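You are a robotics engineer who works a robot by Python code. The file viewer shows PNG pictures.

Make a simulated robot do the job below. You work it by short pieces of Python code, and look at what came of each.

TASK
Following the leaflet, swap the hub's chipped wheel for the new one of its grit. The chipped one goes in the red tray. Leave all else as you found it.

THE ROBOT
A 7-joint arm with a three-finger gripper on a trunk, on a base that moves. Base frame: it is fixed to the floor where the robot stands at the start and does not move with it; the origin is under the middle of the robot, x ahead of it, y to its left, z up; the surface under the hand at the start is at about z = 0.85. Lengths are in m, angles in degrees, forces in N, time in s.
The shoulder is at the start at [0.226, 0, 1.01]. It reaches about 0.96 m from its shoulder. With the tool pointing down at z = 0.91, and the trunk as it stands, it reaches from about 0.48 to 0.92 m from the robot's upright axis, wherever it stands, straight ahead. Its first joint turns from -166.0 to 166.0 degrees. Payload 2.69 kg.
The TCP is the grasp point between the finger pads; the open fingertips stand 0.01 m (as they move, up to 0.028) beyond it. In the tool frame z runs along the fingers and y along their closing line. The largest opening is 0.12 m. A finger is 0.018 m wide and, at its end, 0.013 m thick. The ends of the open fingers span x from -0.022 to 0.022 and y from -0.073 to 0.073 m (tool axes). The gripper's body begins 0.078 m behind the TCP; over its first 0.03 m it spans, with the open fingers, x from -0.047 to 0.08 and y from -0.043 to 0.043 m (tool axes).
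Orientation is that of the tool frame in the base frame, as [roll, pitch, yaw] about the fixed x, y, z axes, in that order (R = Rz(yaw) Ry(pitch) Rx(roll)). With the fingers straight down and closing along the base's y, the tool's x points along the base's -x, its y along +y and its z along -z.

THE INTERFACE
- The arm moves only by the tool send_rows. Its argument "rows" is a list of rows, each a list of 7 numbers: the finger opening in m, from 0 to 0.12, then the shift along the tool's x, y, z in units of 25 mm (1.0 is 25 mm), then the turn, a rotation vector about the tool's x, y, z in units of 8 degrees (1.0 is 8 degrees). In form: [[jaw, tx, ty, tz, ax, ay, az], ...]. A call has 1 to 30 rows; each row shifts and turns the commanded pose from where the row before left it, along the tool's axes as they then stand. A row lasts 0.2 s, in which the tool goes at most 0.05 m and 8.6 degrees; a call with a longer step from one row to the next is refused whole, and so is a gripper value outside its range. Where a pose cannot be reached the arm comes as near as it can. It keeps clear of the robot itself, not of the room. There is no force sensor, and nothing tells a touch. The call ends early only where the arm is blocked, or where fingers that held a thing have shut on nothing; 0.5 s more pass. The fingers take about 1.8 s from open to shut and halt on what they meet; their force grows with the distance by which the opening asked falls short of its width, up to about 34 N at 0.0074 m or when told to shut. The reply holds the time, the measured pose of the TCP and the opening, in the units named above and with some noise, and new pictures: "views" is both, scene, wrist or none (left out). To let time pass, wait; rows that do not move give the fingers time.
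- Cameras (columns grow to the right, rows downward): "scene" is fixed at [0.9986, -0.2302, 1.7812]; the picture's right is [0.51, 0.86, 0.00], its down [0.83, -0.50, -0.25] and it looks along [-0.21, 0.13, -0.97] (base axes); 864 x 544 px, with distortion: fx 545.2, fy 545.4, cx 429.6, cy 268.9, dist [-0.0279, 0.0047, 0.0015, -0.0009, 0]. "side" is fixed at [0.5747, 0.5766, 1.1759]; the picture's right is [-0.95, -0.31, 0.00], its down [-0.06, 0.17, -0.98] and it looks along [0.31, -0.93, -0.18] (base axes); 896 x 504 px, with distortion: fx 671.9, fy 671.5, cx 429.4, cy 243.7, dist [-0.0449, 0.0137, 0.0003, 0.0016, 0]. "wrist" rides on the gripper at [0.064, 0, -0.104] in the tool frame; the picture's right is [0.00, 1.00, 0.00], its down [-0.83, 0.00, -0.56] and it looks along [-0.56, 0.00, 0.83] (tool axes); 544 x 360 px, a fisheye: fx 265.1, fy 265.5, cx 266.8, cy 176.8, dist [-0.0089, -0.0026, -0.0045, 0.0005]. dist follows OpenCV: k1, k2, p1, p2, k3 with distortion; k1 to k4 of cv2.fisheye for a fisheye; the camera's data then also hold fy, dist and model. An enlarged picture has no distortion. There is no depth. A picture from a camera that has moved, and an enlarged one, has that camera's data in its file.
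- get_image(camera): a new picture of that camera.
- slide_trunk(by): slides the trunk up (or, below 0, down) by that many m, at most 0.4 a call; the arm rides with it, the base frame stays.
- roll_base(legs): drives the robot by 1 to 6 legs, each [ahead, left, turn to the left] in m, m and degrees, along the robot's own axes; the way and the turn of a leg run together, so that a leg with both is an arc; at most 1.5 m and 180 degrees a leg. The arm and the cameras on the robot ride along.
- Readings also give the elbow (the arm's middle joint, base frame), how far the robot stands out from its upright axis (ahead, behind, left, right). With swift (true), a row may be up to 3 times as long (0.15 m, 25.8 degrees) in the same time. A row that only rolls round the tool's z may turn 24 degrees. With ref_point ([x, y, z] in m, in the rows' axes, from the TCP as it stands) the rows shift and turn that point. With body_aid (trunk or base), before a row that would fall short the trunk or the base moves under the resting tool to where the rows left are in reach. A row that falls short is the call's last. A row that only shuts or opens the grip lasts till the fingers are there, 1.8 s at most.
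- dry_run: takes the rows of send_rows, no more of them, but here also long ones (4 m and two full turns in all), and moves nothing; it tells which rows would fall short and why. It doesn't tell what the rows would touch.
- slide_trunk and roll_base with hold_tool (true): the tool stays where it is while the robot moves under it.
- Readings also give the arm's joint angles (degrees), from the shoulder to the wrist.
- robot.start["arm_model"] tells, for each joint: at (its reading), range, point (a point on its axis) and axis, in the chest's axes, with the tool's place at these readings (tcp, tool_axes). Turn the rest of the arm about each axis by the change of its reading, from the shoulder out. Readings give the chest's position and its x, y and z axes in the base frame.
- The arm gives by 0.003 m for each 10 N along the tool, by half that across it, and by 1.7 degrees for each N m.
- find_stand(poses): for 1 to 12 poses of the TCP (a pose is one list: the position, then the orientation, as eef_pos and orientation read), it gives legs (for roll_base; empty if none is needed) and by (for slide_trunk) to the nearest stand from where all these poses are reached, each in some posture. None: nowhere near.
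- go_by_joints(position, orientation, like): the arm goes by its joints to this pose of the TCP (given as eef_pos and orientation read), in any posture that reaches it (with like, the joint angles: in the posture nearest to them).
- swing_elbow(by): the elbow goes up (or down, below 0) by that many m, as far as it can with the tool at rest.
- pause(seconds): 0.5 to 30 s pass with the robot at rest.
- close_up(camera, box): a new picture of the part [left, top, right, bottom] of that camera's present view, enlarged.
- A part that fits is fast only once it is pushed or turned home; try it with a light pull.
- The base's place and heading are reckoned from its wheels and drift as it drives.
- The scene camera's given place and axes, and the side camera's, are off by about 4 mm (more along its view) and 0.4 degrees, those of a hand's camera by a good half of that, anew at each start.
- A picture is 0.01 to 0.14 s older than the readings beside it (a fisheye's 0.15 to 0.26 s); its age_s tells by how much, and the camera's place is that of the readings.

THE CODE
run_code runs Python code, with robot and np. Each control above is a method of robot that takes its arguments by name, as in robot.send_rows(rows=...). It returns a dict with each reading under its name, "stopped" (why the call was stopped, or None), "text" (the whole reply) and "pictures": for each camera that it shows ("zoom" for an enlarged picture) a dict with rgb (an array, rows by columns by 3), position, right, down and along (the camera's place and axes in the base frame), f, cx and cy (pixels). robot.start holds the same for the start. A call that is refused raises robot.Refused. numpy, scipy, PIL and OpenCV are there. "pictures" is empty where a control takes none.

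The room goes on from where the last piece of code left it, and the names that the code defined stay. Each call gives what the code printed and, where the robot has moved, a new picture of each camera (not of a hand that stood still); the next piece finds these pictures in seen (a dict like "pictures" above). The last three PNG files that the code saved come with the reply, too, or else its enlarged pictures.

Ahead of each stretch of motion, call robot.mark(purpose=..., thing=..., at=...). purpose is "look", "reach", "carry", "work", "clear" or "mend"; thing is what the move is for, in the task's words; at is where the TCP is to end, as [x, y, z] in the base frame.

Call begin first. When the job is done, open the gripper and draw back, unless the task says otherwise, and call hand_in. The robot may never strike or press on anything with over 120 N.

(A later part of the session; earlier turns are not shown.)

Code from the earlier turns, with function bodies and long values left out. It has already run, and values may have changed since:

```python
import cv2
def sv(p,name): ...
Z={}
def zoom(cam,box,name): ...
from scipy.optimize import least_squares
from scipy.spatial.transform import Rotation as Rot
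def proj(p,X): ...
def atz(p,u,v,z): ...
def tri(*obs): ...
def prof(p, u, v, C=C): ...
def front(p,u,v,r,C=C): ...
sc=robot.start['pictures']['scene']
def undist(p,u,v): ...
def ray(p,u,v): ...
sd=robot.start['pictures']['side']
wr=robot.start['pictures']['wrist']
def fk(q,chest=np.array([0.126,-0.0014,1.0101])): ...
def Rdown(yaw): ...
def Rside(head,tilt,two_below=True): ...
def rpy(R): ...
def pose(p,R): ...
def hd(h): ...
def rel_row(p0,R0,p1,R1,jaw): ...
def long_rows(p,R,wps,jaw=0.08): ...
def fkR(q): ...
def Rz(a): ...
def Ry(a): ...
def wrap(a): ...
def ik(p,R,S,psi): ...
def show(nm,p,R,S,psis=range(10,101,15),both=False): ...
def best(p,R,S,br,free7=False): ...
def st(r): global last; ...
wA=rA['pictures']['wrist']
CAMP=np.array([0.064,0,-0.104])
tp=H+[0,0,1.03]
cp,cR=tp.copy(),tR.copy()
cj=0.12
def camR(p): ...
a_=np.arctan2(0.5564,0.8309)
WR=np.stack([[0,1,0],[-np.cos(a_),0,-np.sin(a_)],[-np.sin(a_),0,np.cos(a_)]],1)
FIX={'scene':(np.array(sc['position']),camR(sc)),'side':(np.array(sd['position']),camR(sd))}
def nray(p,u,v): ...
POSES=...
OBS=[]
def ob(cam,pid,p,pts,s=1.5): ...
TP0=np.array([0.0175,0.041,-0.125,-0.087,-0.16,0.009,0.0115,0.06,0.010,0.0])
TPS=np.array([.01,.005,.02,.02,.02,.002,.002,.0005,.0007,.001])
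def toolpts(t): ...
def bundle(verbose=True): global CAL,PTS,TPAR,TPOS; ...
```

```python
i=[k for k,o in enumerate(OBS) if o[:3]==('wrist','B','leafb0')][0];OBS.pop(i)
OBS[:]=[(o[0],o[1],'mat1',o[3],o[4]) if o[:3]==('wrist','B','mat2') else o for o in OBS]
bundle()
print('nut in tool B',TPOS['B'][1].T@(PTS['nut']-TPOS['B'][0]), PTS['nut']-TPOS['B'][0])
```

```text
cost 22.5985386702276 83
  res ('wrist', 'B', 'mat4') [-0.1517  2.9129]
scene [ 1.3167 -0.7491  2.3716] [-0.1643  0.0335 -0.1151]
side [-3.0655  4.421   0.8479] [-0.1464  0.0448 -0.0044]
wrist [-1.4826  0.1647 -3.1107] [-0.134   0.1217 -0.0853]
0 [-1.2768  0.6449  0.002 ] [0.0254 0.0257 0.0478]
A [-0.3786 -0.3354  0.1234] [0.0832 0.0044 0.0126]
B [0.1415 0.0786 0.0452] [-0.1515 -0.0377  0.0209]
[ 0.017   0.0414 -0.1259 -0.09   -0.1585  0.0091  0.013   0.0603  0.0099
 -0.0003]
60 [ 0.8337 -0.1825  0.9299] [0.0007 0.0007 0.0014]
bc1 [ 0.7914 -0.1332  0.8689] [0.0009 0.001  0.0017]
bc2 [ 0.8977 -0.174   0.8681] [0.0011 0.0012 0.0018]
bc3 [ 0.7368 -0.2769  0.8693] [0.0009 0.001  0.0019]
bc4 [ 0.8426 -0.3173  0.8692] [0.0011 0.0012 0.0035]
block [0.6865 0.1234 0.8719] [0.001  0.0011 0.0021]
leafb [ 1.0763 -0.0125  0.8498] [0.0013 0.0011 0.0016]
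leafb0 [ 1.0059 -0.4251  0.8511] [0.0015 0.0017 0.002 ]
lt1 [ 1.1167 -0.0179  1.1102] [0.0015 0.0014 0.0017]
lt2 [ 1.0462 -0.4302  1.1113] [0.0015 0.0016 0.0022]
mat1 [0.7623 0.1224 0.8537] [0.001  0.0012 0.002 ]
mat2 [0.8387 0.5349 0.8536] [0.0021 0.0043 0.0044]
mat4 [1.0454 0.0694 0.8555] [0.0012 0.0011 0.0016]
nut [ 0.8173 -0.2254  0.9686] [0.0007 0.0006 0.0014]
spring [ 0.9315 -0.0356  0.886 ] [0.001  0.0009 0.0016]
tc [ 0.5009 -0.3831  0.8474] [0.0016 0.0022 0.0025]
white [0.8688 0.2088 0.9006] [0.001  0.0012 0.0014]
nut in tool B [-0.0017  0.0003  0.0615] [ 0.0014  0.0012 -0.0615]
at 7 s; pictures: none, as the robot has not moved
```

```python
def fixp(p,cam,pose_=None):
    q=dict(p)
    if cam=='wrist':
        P,R=pose_ if pose_ is not None else (cp,cR);o,M=P+R@CAL['wrist'][0],R@CAL['wrist'][1]
    else: o,M=CAL[cam]
    q['position'],q['right'],q['down'],q['along']=o,M[:,0],M[:,1],M[:,2];return q
ZI={}
def zm(cam,box,name):
    p=zoom(cam,box,name);ZI[name]=(cam,cp.copy(),cR.copy());return fixp(p,cam)
def zp(name): cam,P,R=ZI[name];return fixp(Z[name],cam,(P,R))
def projraw(cam,X):
    p=fixp({'scene':sc,'side':sd,'wrist':wr}[cam],cam);M=np.stack([p['right'],p['down'],p['along']],1)
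    Xc=(np.atleast_2d(X)-p['position'])@M;K=np.array([[p['f'],0,p['cx']],[0,p['fy'],p['cy']],[0,0,1]])
    if cam=='wrist': return cv2.fisheye.projectPoints(Xc[None],np.zeros(3),np.zeros(3),K,np.array(p['dist']))[0][0]
    return cv2.projectPoints(Xc,np.zeros(3),np.zeros(3),K,np.array(p['dist']))[0][:,0]
def zat(cam,X,w,name):
    u,v=projraw(cam,np.array(X,float))[0];W,Hh={'scene':(864,544),'side':(896,504),'wrist':(544,360)}[cam];h=w if cam=='wrist' else w*Hh/W
    l=int(np.clip(u-w/2,0,W-w));t=int(np.clip(v-h/2,0,Hh-h));return zm(cam,[l,t,l+int(w),t+int(h)],name)
def seg(a,b,step=0.04,ang=8.0,n=None):
    (p0,R0_,j0),(p1,R1,j1)=a,b;rv=Rot.from_matrix(R0_.T@R1).as_rotvec()
    n=n or max(1,int(np.ceil(max(np.linalg.norm(p1-p0)/step,np.degrees(np.linalg.norm(rv))/ang)-1e-6)))
    return [(p0+(p1-p0)*s,R0_@Rot.from_rotvec(rv*s).as_matrix(),j0+(j1-j0)*s) for s in np.arange(1,n+1)/n]
class Path:
    def __init__(s): s.L=[(cp.copy(),cR.copy(),cj)]
    def to(s,p=None,R=None,j=None,dp=None,jnow=True,**k):
        a=s.L[-1];p=a[0] if p is None else np.array(p,float)
        if dp is not None: p=p+np.array(dp)
        j=a[2] if j is None else j
        s.L+=seg((a[0],a[1],j if jnow else a[2]),(p,a[1] if R is None else R,j),**k);return s
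    def spin(s,deg,dz=0,per=22,j=None):
        a=s.L[-1];n=int(np.ceil(abs(deg)/per))
        s.L+=[(a[0]+[0,0,dz*t],Rz(deg*t)@a[1],a[2] if j is None else j) for t in np.arange(1,n+1)/n];return s
    def rows(s): return [rel_row(a[0],a[1],b[0],b[1],b[2]) for a,b in zip(s.L,s.L[1:])]
    def dry(s):
        L=s.L
        if len(L)>31: L=[L[i] for i in np.unique(np.linspace(0,len(L)-1,31).round().astype(int))]
        t=robot.dry_run(rows=[rel_row(a[0],a[1],b[0],b[1],b[2]) for a,b in zip(L,L[1:])])['text'];print(len(s.L)-1,'rows:',t);return t.startswith('every')
    def go(s,**k):
        global cp,cR,cj
        rows=[[0.0 if abs(x)<1e-7 else x for x in r] for r in s.rows()]
        for i in range(0,len(rows),30):
            r=st(robot.send_rows(rows=rows[i:i+30],views='none',**k));cp,cR,cj=s.L[min(i+30,len(rows))]
            e=np.array(r['eef_pos'])-cp;er=np.degrees(Rot.from_matrix(Rot.from_euler('xyz',r['orientation'],degrees=True).as_matrix()@cR.T).as_rotvec())
            print('   cmd',cp,'err mm',np.round(e*1000,1),'deg',np.round(er,1))
            if r['stopped']: print(r['text']);raise RuntimeError('stopped')
        return r
H=np.array([0.8172,-0.2254,0])
Path().to(H+[0,0,1.0],j=0.062,n=3).to(H+[0,0,0.9815],n=3).go()
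p=zat('side',H+[0,0,0.97],170,'s1');w=zat('wrist',H+[0,0,0.968],200,'w1')
print(proj(w,H+[0,0,0.9686]))
```

```text
{'stopped': None, 'time_s': 8.9, 'eef_pos': [0.8187, -0.2261, 0.9804], 'orientation': [179.9, 0.1, -154.8], 'opening': 0.0618, 'joint angles': [75.3, 114.2, -86.4, 81.8, -66.3, 96.7, 163.6], 'elbow': [0.4619, -0.2502, 1.162], 'chest position': [0.2432, 0.0592, 1.0113], 'robot x, y, heading': [0.1225, 0.0583, -0.0]}
   cmd [ 0.8172 -0.2254  0.9815] err mm [ 1.5 -0.7 -1.1] deg [ 0.1 -0.   0.2]
[[270.8073 287.8904]]
at 9 s; pictures: scene, wrist, side, s1.png, w1.png
```

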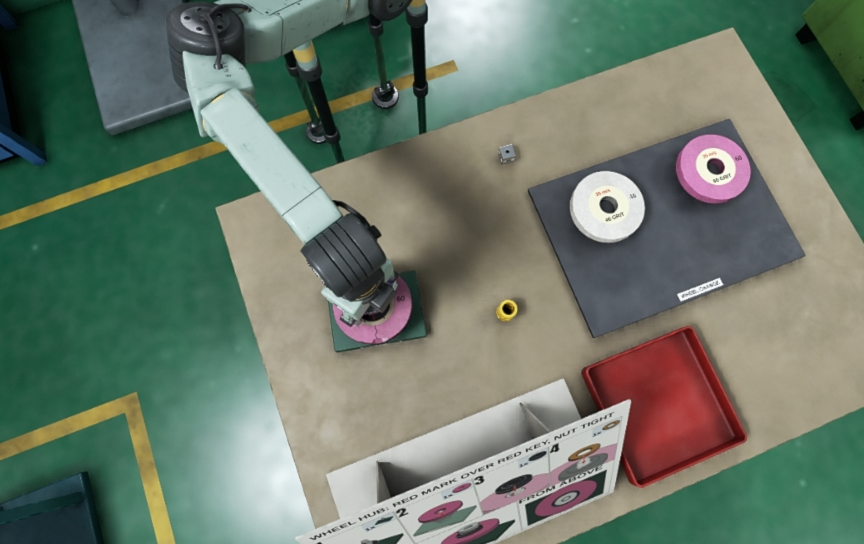

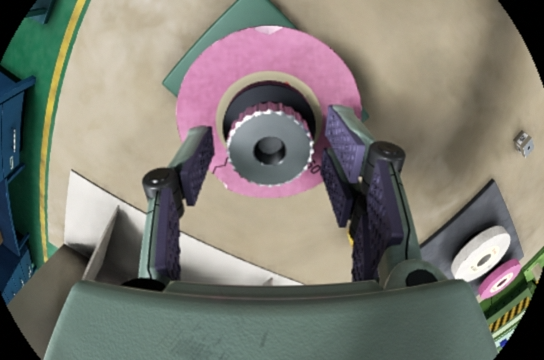

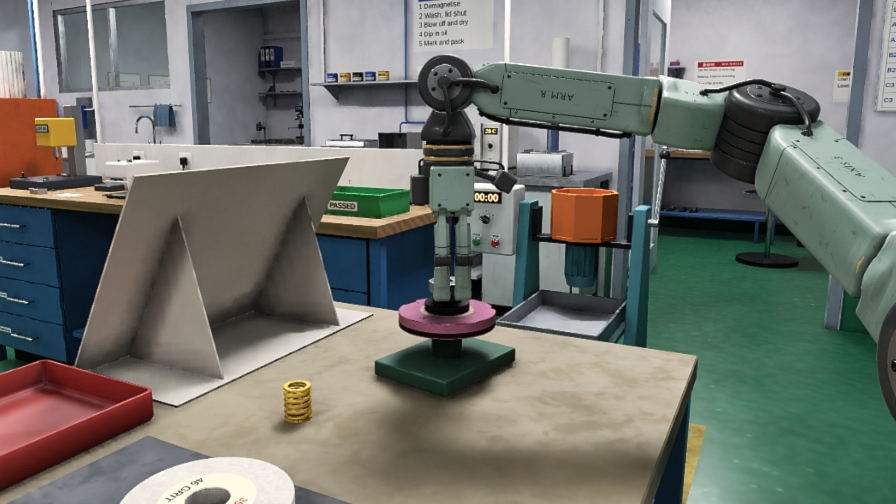

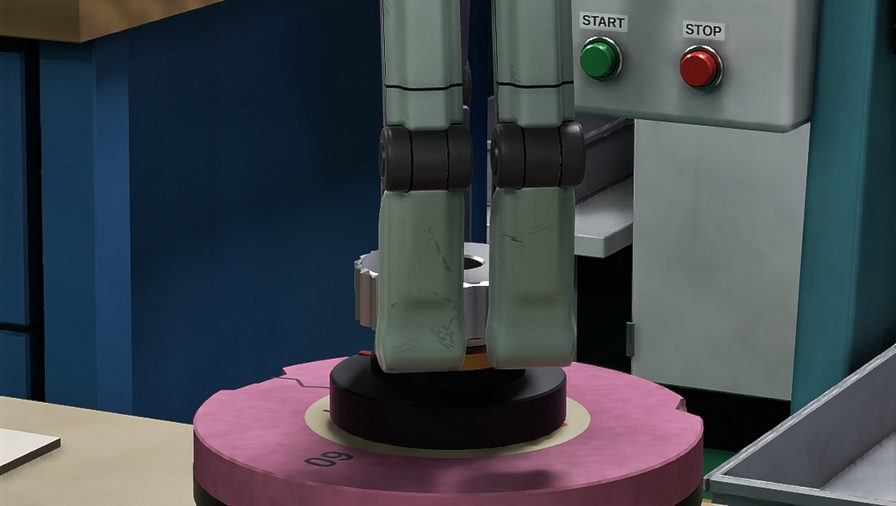

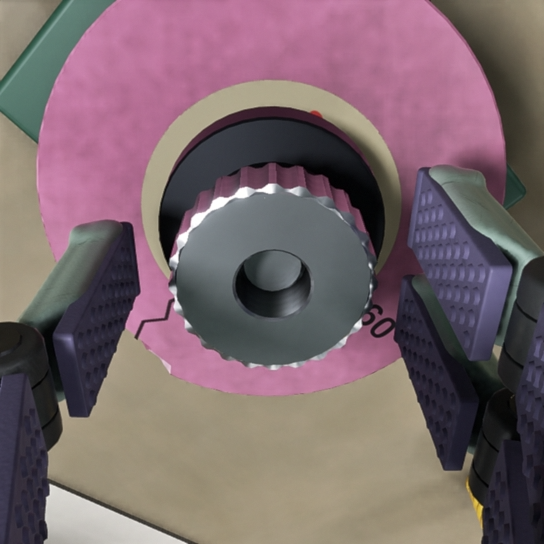

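```python
def tool(v): return cp+np.atleast_2d(v)@cR.T
def intool(p,u,v,axis,val,P=None,R=None):
    P=cp if P is None else P;R=cR if R is None else R
    o,d=ray(p,u,v);o=R.T@(o-P);d=R.T@d;return o+d*(val-o[axis])/d[axis]
print('side tips',[intool(p,u,v,1,0.040) for u,v in [(377,340),(466,340),(488,340),(577,340),(420,372),(533,369)]])
print('wrist tips',[intool(w,u,v,1,y) for u,v,y in [(132,223,-.031),(139,290,-.031),(417,168,.031),(408,246,.031),(402,278,.031),(395,336,.031)]])
print('nut',intool(w,272.5,284.5,2,cp[2]-0.9686), atz(w,272.5,284.5,0.9686))
p2=zat('side',tool([0,0,-0.12])[0],150,'s2')
print({k:proj(p2,tool(v))[0] for k,v in toolpts(TPAR).items() if k[2] in 'sr'})
```

```text
side tips [array([-0.0226,  0.04  ,  0.0212]), array([-0.0018,  0.04  ,  0.0218]), array([0.0034, 0.04  , 0.022 ]), array([0.0244, 0.04  , 0.0226]), array([-0.0125,  0.04  ,  0.0292]), array([0.0141, 0.04  , 0.0293])]
wrist tips [array([ 0.0097, -0.031 ,  0.0251]), array([-0.0066, -0.031 ,  0.0237]), array([0.0223, 0.031 , 0.025 ]), array([0.0051, 0.031 , 0.0234]), array([-0.0038,  0.031 ,  0.0248]), array([-0.0194,  0.031 ,  0.0237])]
nut [0.0008 0.0004 0.0129] [ 0.8163 -0.2254  0.9686]
{'T_s1': array([397.8647, 244.4444]), 'T_s2': array([567.1026, 242.8427]), 'T_s3': array([397.3779, 424.9026]), 'T_s4': array([565.2407, 422.4221]), 'T_ring': array([453.104 ,  70.0784])}
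at 9 s; pictures: s2.png
```

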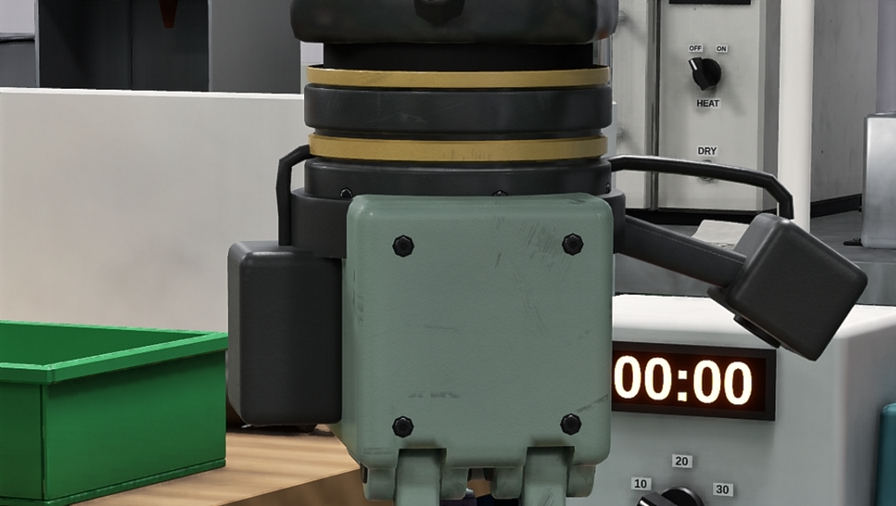

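```python
p=zat('side',H+[0,0,0.97],170,'s1');w=zat('wrist',H+[0,0,0.968],200,'w1')
print({k:v for k,v in Z['w1'].items() if k!='rgb'}, tool(CAMP))
```

```text
{'position': array([ 0.7605, -0.2543,  1.0826]), 'right': array([-0.4298,  0.9029,  0.0012]), 'down': array([0.7504, 0.3565, 0.5566]), 'along': array([ 0.502 ,  0.2402, -0.8308]), 'f': 628.3, 'cx': 265.2, 'cy': 345.0, 'age_s': 0.205} [[ 0.7592 -0.2524  1.0855]]
at 9 s; pictures: s1.png, w1.png
```

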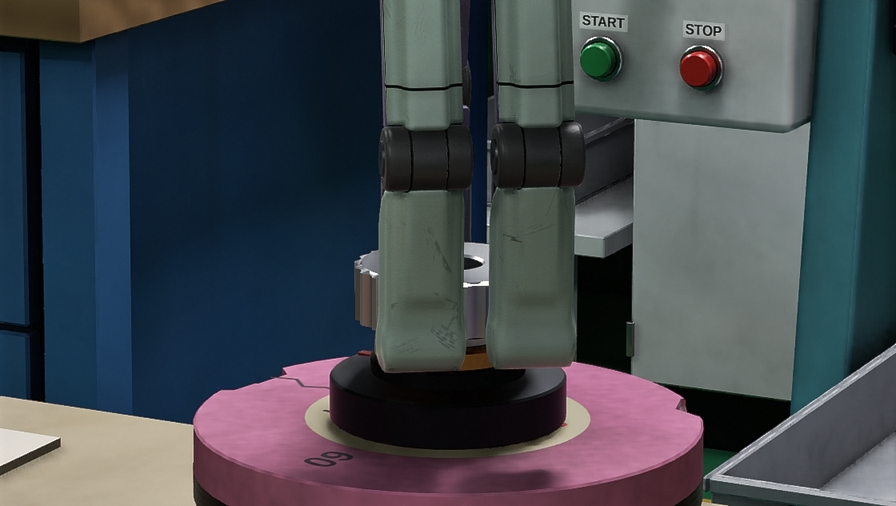

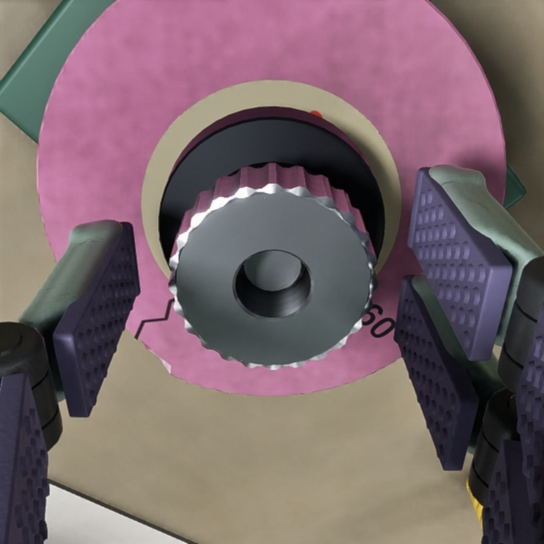

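```python
st(robot.pause(seconds=0.5))
p=zat('side',H+[0,0,0.97],170,'s1');w=zat('wrist',H+[0,0,0.968],200,'w1');p2=zat('side',tool([0,0,-0.12])[0],150,'s2')
print({k:v for k,v in Z['w1'].items() if k!='rgb'}, tool(CAMP))
```

```text
{'stopped': None, 'time_s': 9.4, 'eef_pos': [0.8189, -0.2256, 0.9809], 'orientation': [179.9, 0.1, -154.8], 'opening': 0.0618, 'joint angles': [75.3, 114.3, -86.4, 81.7, -66.3, 96.7, 163.6], 'elbow': [0.4594, -0.2492, 1.1626], 'chest position': [0.2431, 0.0593, 1.0113], 'robot x, y, heading': [0.1225, 0.0583, -0.0]}
{'position': array([ 0.7607, -0.2539,  1.0831]), 'right': array([-0.4302,  0.9027,  0.0011]), 'down': array([0.7502, 0.3567, 0.5567]), 'along': array([ 0.5021,  0.2404, -0.8307]), 'f': 628.3, 'cx': 265.2, 'cy': 345.0, 'age_s': 0.216} [[ 0.7592 -0.2524  1.0855]]
at 9 s; pictures: scene, wrist, side, s1.png, w1.png, s2.png
```

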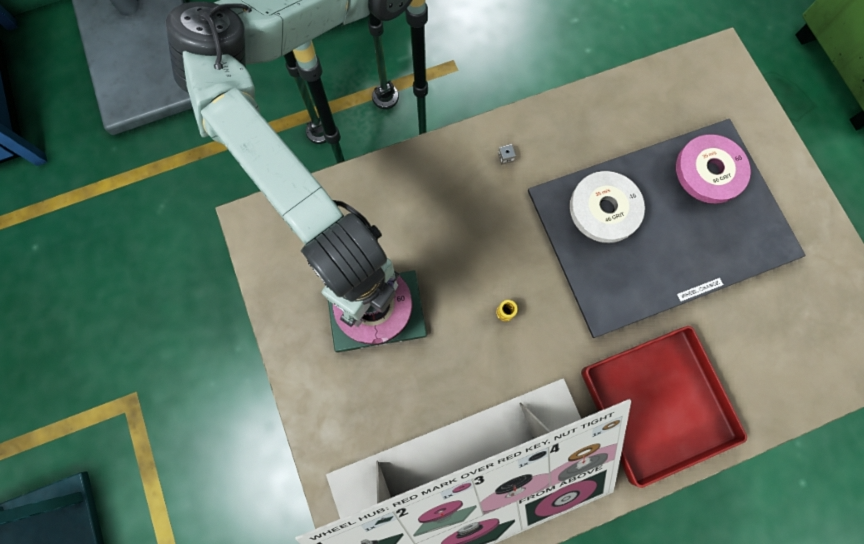

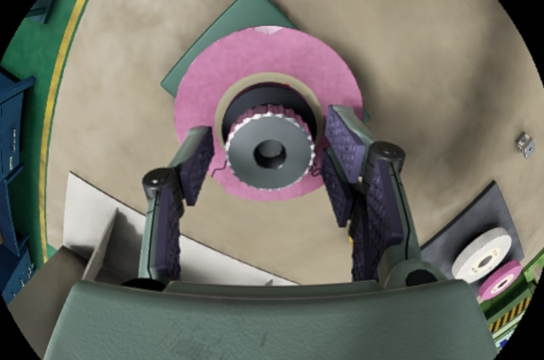

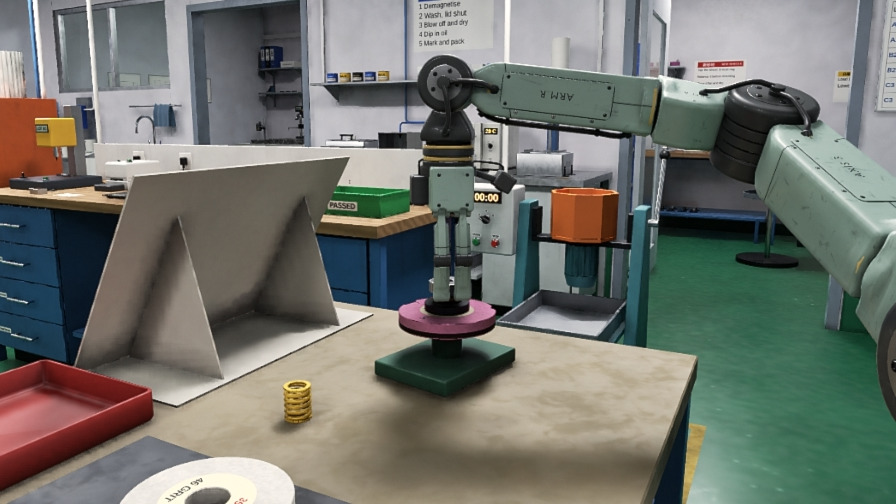

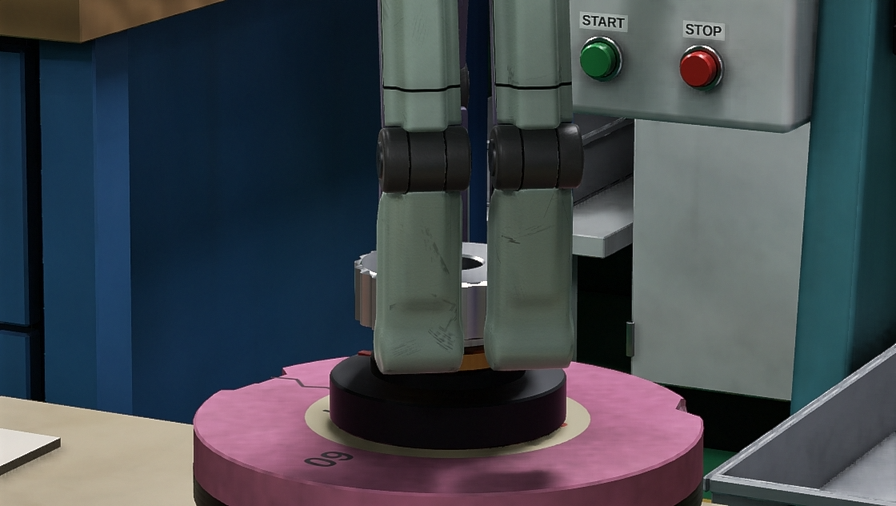

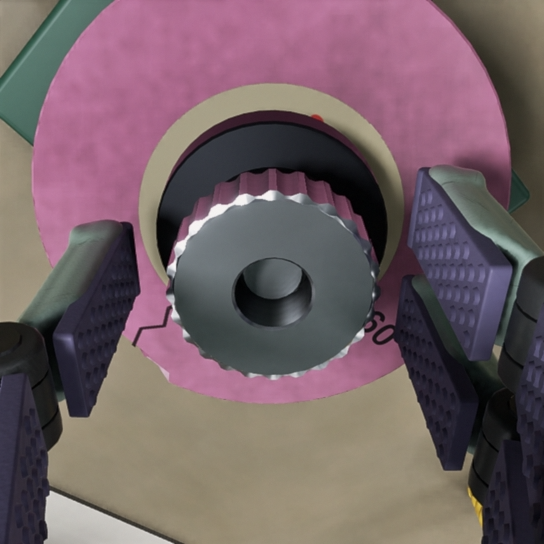

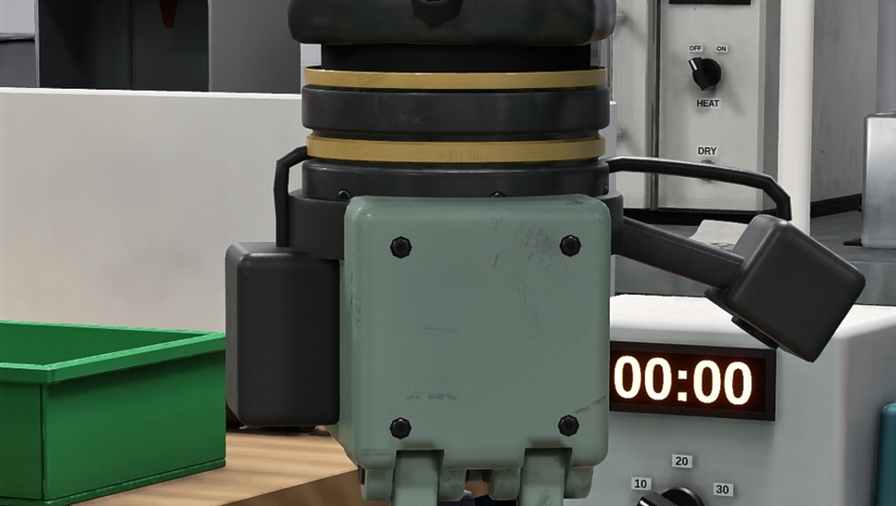

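```python
POSES['C']=(cp.copy()+[0.0003,0,-0.0002],Rdown(25.2),np.array([.0005]*3),0.12)
POSES['Aw']=(POSES['A'][0],POSES['A'][1],np.array([.004,.003,.0007]),0.2)
OBS[:]=[(o[0],'Aw')+o[2:] if o[:2]==('wrist','A') else o for o in OBS]
ob('side','C','s2',{'T_s1':(401,247),'T_s2':(570.5,245),'T_s3':(400.5,427.5),'T_s4':(568.5,425.5)})
ob('wrist','C','w1',{'nut':(273,292.5),'bc1':(528,199)},1.0)
ob('wrist','C',seen['wrist'],{'leafb0':(70,171),'block':(526,147),'mat1':(494,180),'white':(485,260)},1.0)
bundle()
print('nut in tool C',TPOS['C'][1].T@(PTS['nut']-TPOS['C'][0]), PTS['nut']-TPOS['C'][0])
```

```text
cost 31.448143591286687 93
  res ('wrist', 'B', 'mat4') [-0.2478  2.6741]
  res ('wrist', 'C', 'block') [2.6493 0.2157]
scene [ 1.3494 -1.7903  4.0038] [-0.2402  0.0472 -0.1639]
side [-2.8018  4.578   2.567 ] [-0.134   0.0043  0.0169]
wrist [-1.7887  0.2119 -3.5262] [-0.1162  0.2281 -0.0638]
0 [-0.8241  0.3579 -0.0502] [0.1089 0.1134 0.0634]
A [-0.2083 -0.1865  0.0409] [-0.01   -0.0322 -0.0013]
B [0.4974 0.3596 0.1968] [-0.104  -0.0683  0.0449]
C [-0.3919 -0.3208 -0.1371] [-0.0711  0.0249 -0.0288]
Aw [-0.1783 -0.9334  0.1257] [ 0.1186  0.0262 -0.0082]
[ 0.0169  0.0417 -0.1255 -0.0897 -0.158   0.0091  0.013   0.0605  0.0099
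 -0.0003]
60 [ 0.834  -0.1822  0.9302] [0.0006 0.0006 0.0013]
bc1 [ 0.7922 -0.1329  0.8697] [0.0007 0.0008 0.0015]
bc2 [ 0.8979 -0.1737  0.8686] [0.0011 0.0012 0.0017]
bc3 [ 0.7372 -0.2766  0.8696] [0.0009 0.0009 0.0018]
bc4 [ 0.843  -0.317   0.8692] [0.0011 0.0011 0.0035]
block [0.6868 0.1237 0.8688] [0.001  0.0013 0.0021]
leafb [ 1.0759 -0.0124  0.8504] [0.0013 0.0012 0.0015]
leafb0 [ 1.0059 -0.4246  0.8512] [0.0014 0.0015 0.0018]
lt1 [ 1.116  -0.0177  1.1103] [0.0015 0.0014 0.0016]
lt2 [ 1.046  -0.4293  1.1113] [0.0015 0.0015 0.0021]
mat1 [0.7624 0.1222 0.8534] [0.001  0.0013 0.0019]
mat2 [0.8383 0.5341 0.8536] [0.0022 0.0044 0.0043]
mat4 [1.0451 0.0693 0.8561] [0.0012 0.0012 0.0015]
nut [ 0.8176 -0.2251  0.9688] [0.0006 0.0005 0.0012]
spring [ 0.9314 -0.0356  0.8865] [0.0009 0.0009 0.0015]
tc [ 0.5021 -0.3826  0.8476] [0.0016 0.0021 0.0024]
white [0.8686 0.2083 0.9011] [0.0009 0.0014 0.0014]
nut in tool C [-0.0007  0.0004  0.0123] [ 0.0005  0.0007 -0.0123]
at 9 s; pictures: none, as the robot has not moved
```

```python
H=np.array([0.8176,-0.2249,0])
robot.mark(purpose='work',thing='nut',at=[0.8176,-0.2249,0.9815])
Path().to(H+[0,0,0.9815],j=0.05,n=1).to(j=0.032,n=1).go()
w=zat('wrist',H+[0,0,0.968],200,'w0')
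Path().spin(20,per=7).spin(40,dz=0.0003,per=14).to(n=1).go()
w=zat('wrist',H+[0,0,0.968],200,'w1');p=zm('side',[365,265,530,400],'s1')
```

```text
{'stopped': None, 'time_s': 11.0, 'eef_pos': [0.8181, -0.2245, 0.9811], 'orientation': [180.0, 0.2, -154.8], 'opening': 0.0442, 'joint angles': [75.2, 114.3, -86.4, 81.8, -66.3, 96.6, 163.7], 'elbow': [0.4594, -0.2492, 1.1626], 'chest position': [0.2432, 0.0593, 1.0113], 'robot x, y, heading': [0.1165, 0.0561, 0.1]}
   cmd [ 0.8176 -0.2249  0.9815] err mm [ 0.5  0.4 -0.4] deg [ 0.1 -0.2  0.2]
{'stopped': None, 'time_s': 12.6, 'eef_pos': [0.8179, -0.2244, 0.9813], 'orientation': [180.0, 0.0, -95.2], 'opening': 0.0442, 'joint angles': [74.6, 109.2, -80.7, 81.7, -71.9, 101.4, 105.8], 'elbow': [0.4643, -0.2547, 1.1325], 'chest position': [0.2431, 0.0593, 1.0114], 'robot x, y, heading': [0.1164, 0.0561, 0.1]}
   cmd [ 0.8176 -0.2249  0.9818] err mm [ 0.3  0.5 -0.5] deg [ 0.   0.  -0.2]
at 13 s; pictures: scene, wrist, side, w0.png, w1.png, s1.png
```

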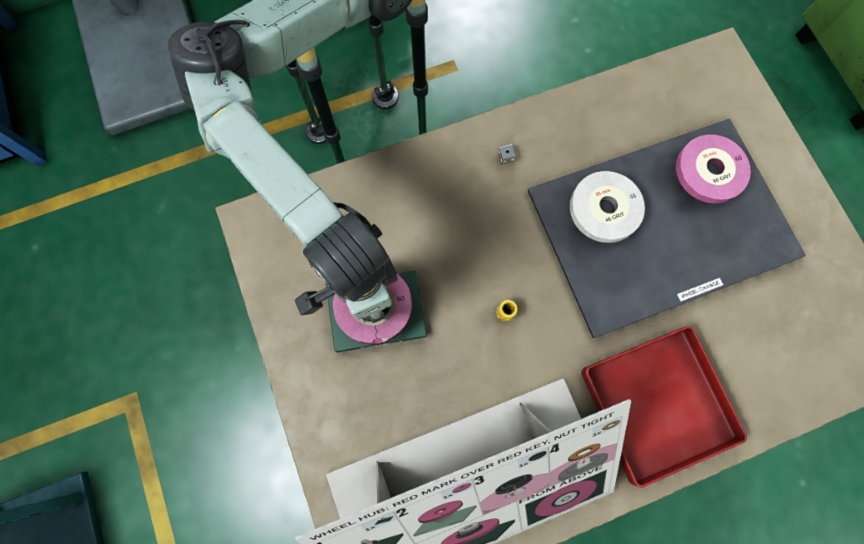

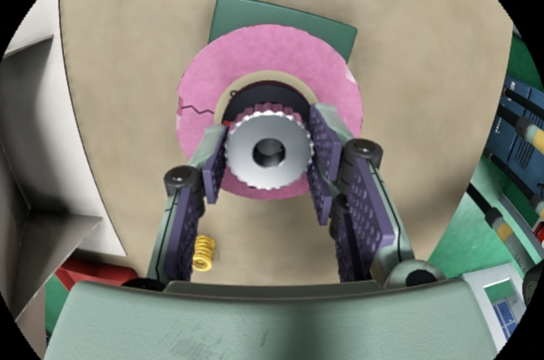

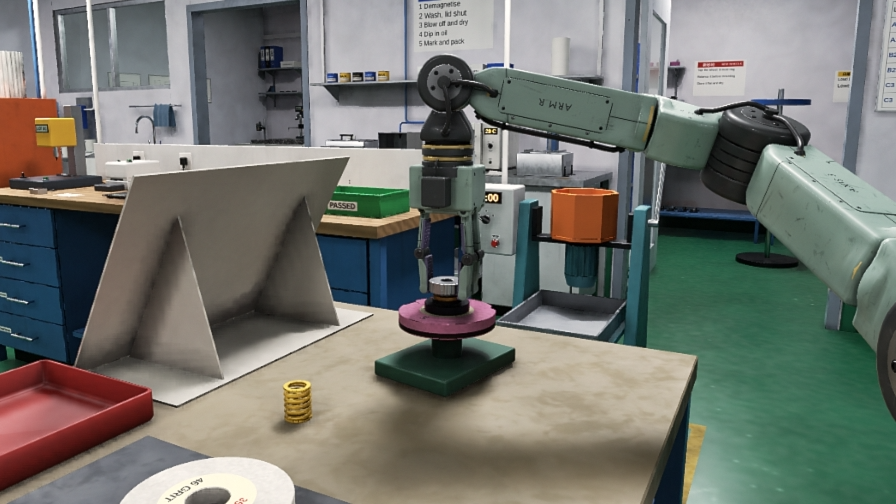

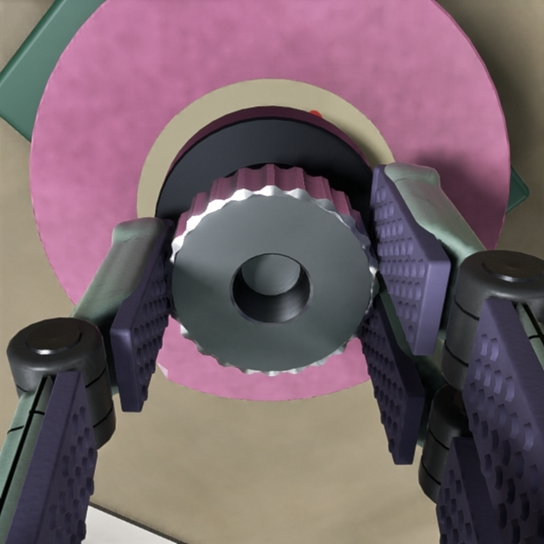

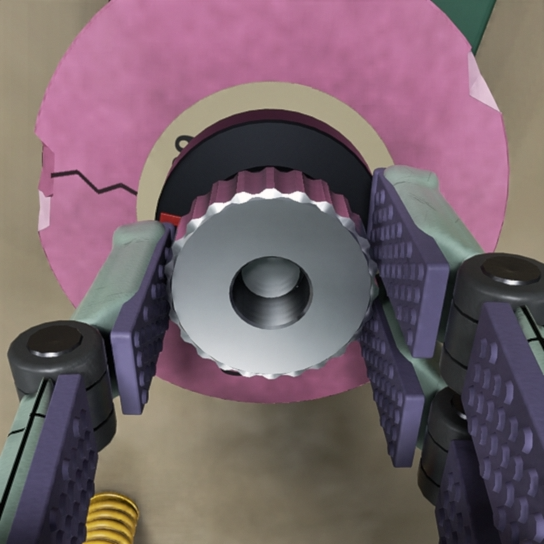

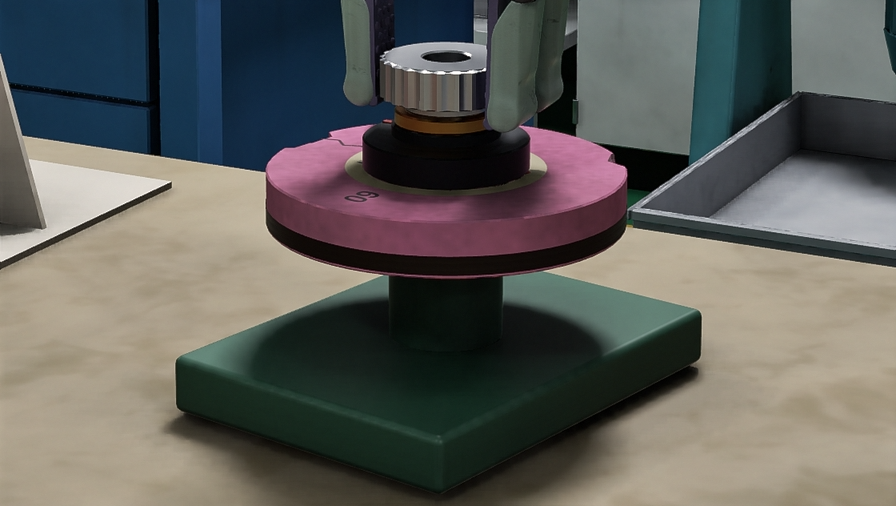

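```python
P=Path().spin(265,dz=0.0015).to(n=1)
if P.dry(): P.go()
turned=325
w=zat('wrist',H+[0,0,0.968],200,'w1');p=zm('side',[390,268,505,345],'s1')
```

```text
14 rows: every row is in reach
{'stopped': None, 'time_s': 15.7, 'eef_pos': [0.8197, -0.2256, 0.9819], 'orientation': [180.0, 0.1, 170.0], 'opening': 0.0442, 'joint angles': [74.0, 106.3, -77.0, 81.7, -75.2, 104.5, -158.3], 'elbow': [0.4703, -0.2606, 1.1192], 'chest position': [0.2421, 0.0583, 1.0094], 'robot x, y, heading': [0.1165, 0.0561, 0.1]}
   cmd [ 0.8176 -0.2249  0.9833] err mm [ 2.1 -0.7 -1.4] deg [-0.  -0.1  0. ]
at 16 s; pictures: scene, wrist, side, w1.png, s1.png
```

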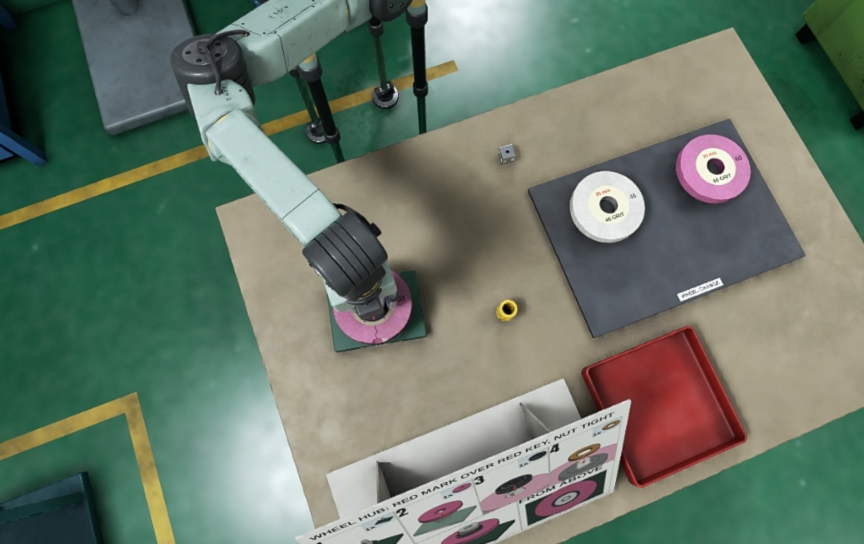

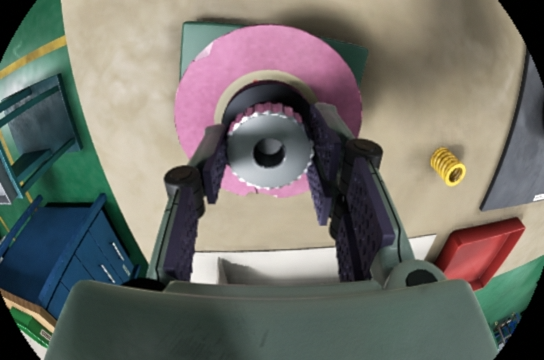

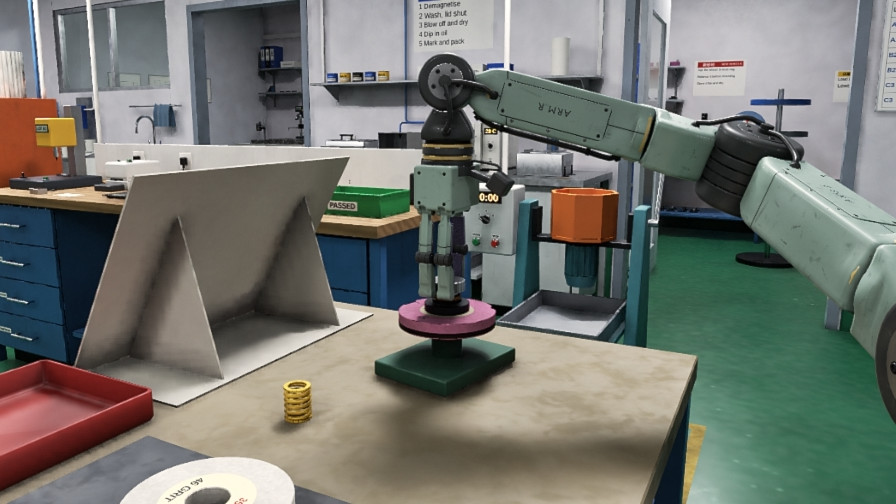

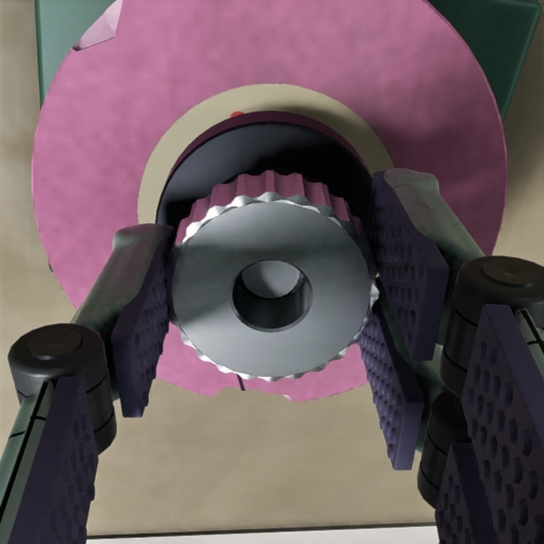

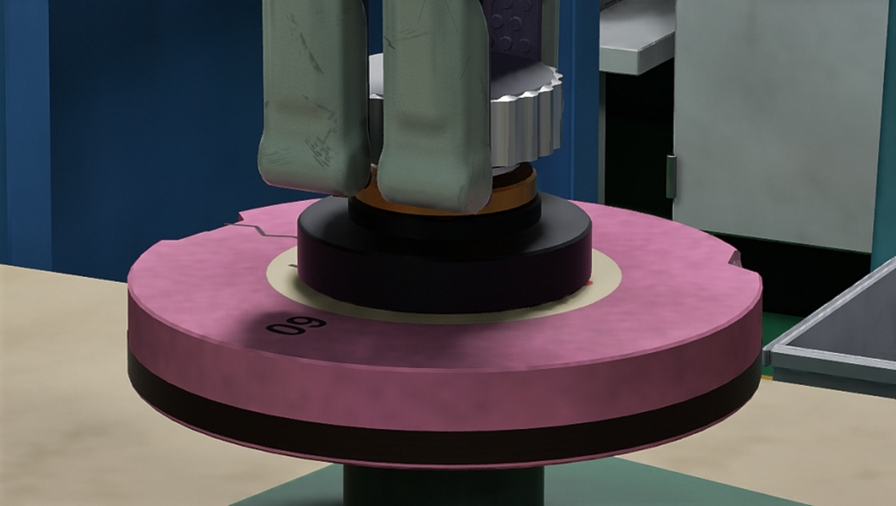

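```python
Path().to(dp=[0,0,0.003],n=2).to(n=1).go()
p=zm('side',[390,268,505,345],'s2')
```

```text
{'stopped': None, 'time_s': 16.3, 'eef_pos': [0.8197, -0.2256, 0.9819], 'orientation': [180.0, 0.1, 170.0], 'opening': 0.0442, 'joint angles': [74.0, 106.3, -77.0, 81.7, -75.2, 104.5, -158.3], 'elbow': [0.4713, -0.2613, 1.117], 'chest position': [0.2424, 0.0582, 1.0092], 'robot x, y, heading': [0.1164, 0.0561, 0.1]}
   cmd [ 0.8176 -0.2249  0.9863] err mm [ 2.1 -0.7 -4.4] deg [-0.  -0.1  0. ]
at 16 s; pictures: scene, wrist, side, s2.png
```

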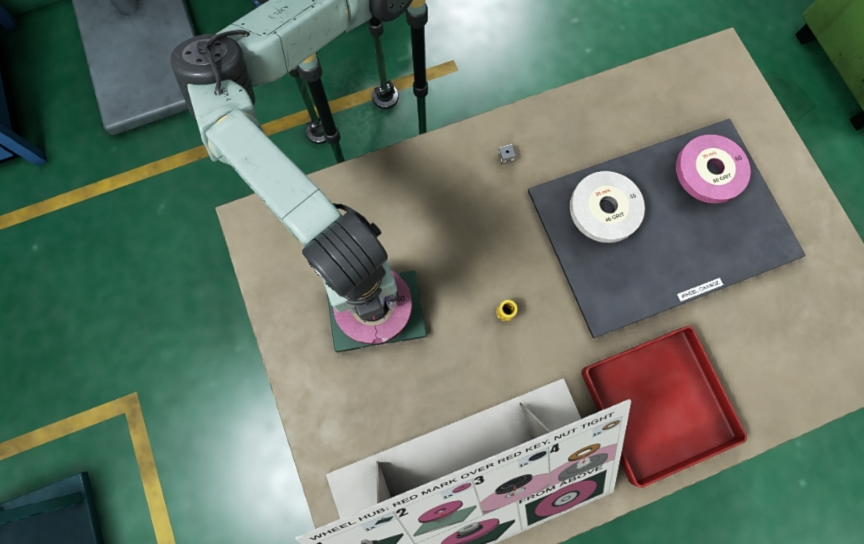

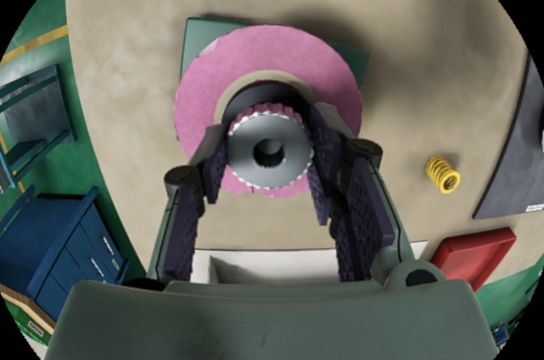

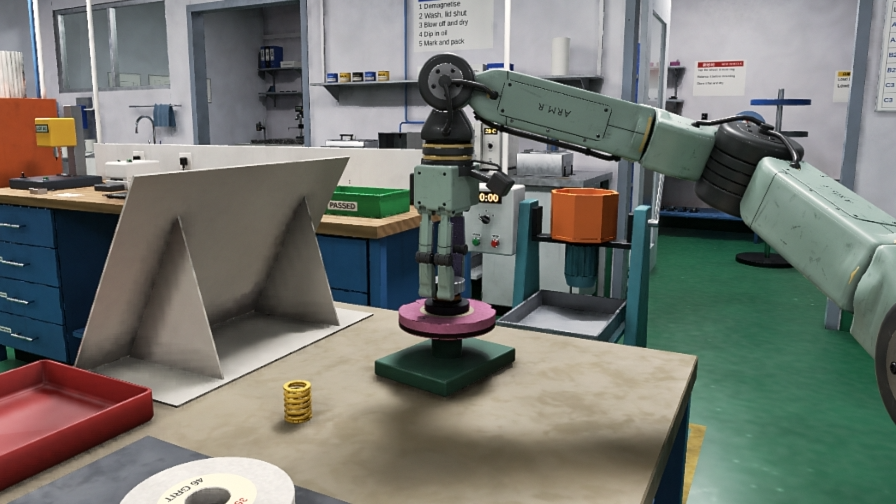

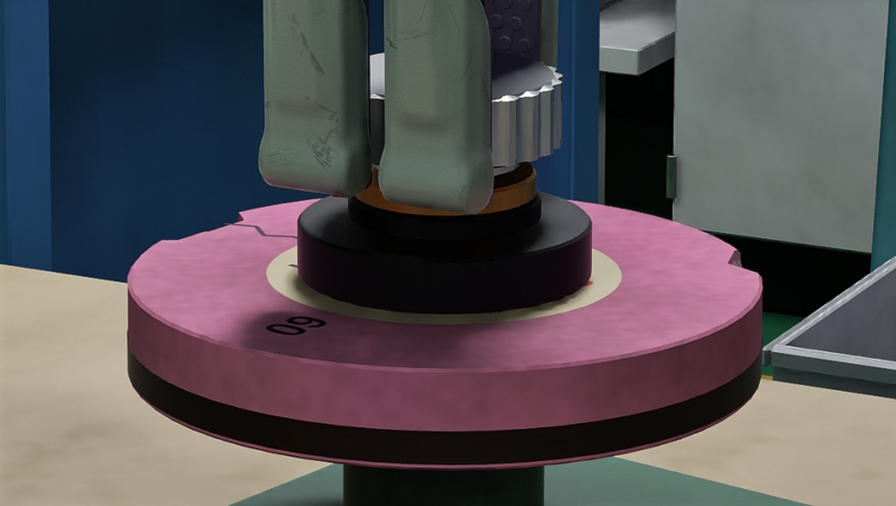

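```python
def yaw(): return float(np.degrees(np.arctan2(-cR[1,0],-cR[0,0])))
def unscrew(back=330,fwd=330):
    global turned
    z=0.9815+0.002*turned/360
    P=Path().to(j=0.06,n=1).spin(-back,dz=z-cp[2],per=23.6).to(n=1).to(j=0.032,n=1);P.go()
    P=Path().spin(fwd,dz=0.002*fwd/360+0.0028,per=23.6).to(n=2);P.go()
    turned+=fwd
unscrew()
p=zm('side',[390,268,505,345],'s2')
```

```text
{'stopped': None, 'time_s': 21.1, 'eef_pos': [0.8181, -0.2255, 0.9832], 'orientation': [-179.9, 0.0, -160.0], 'opening': 0.0442, 'joint angles': [75.2, 116.9, -88.9, 81.4, -63.5, 94.7, 167.8], 'elbow': [0.4593, -0.2422, 1.1725], 'chest position': [0.2418, 0.0585, 1.0094], 'robot x, y, heading': [0.1164, 0.0561, 0.1]}
   cmd [ 0.8176 -0.2249  0.9833] err mm [ 0.5 -0.6 -0.1] deg [-0.1 -0.  -0. ]
{'stopped': None, 'time_s': 24.4, 'eef_pos': [0.8184, -0.2239, 0.9843], 'orientation': [-179.9, -0.1, 169.9], 'opening': 0.0442, 'joint angles': [73.3, 104.7, -75.0, 81.4, -77.2, 106.6, -157.9], 'elbow': [0.4756, -0.2631, 1.1105], 'chest position': [0.243, 0.0589, 1.0103], 'robot x, y, heading': [0.1164, 0.0561, 0.1]}
   cmd [ 0.8176 -0.2249  0.9879] err mm [ 0.8  1.  -3.6] deg [-0.1  0.1 -0.1]
at 24 s; pictures: scene, wrist, side, s2.png
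```

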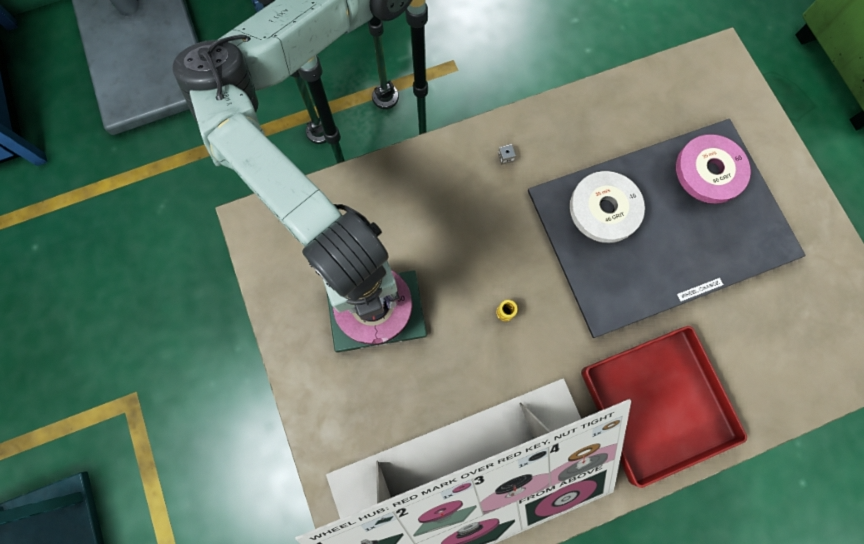

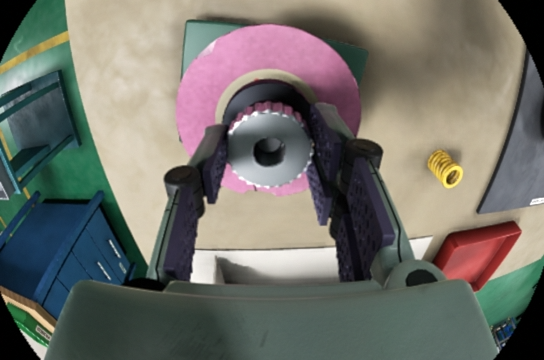

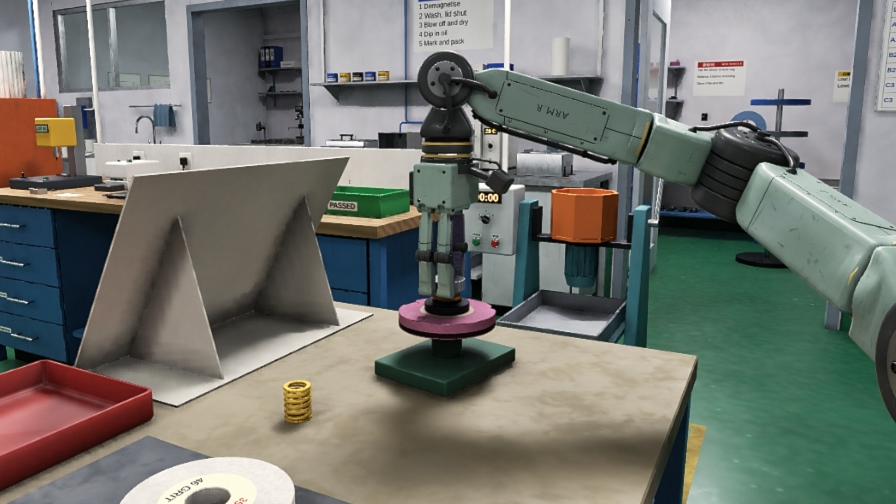

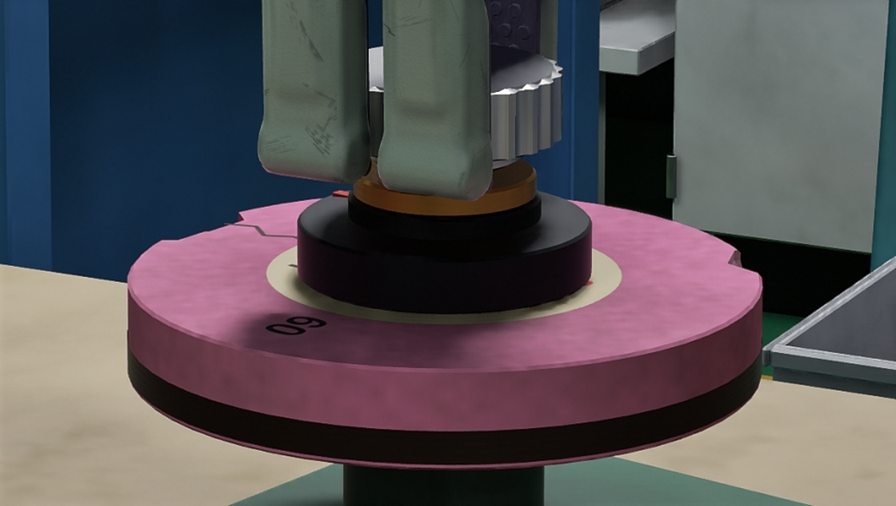

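```python
unscrew(330,335)
p=zm('side',[390,268,505,345],'s2')
```

```text
{'stopped': None, 'time_s': 29.2, 'eef_pos': [0.8189, -0.2246, 0.9835], 'orientation': [-179.9, -0.1, -160.3], 'opening': 0.0442, 'joint angles': [75.1, 116.2, -88.1, 81.4, -64.4, 95.4, 168.4], 'elbow': [0.4638, -0.243, 1.17], 'chest position': [0.2427, 0.059, 1.0102], 'robot x, y, heading': [0.1164, 0.0561, 0.1]}
   cmd [ 0.8176 -0.2249  0.9851] err mm [ 1.3  0.3 -1.6] deg [-0.1  0.1 -0.3]
{'stopped': None, 'time_s': 32.7, 'eef_pos': [0.819, -0.2256, 0.9849], 'orientation': [180.0, 0.0, 174.8], 'opening': 0.0442, 'joint angles': [73.2, 104.5, -74.5, 81.2, -77.5, 107.0, -162.8], 'elbow': [0.4741, -0.262, 1.1094], 'chest position': [0.2434, 0.0583, 1.0094], 'robot x, y, heading': [0.1165, 0.0561, 0.1]}
   cmd [ 0.8176 -0.2249  0.9898] err mm [ 1.4 -0.7 -4.9] deg [ 0.  -0.  -0.2]
at 33 s; pictures: scene, wrist, side, s2.png
```

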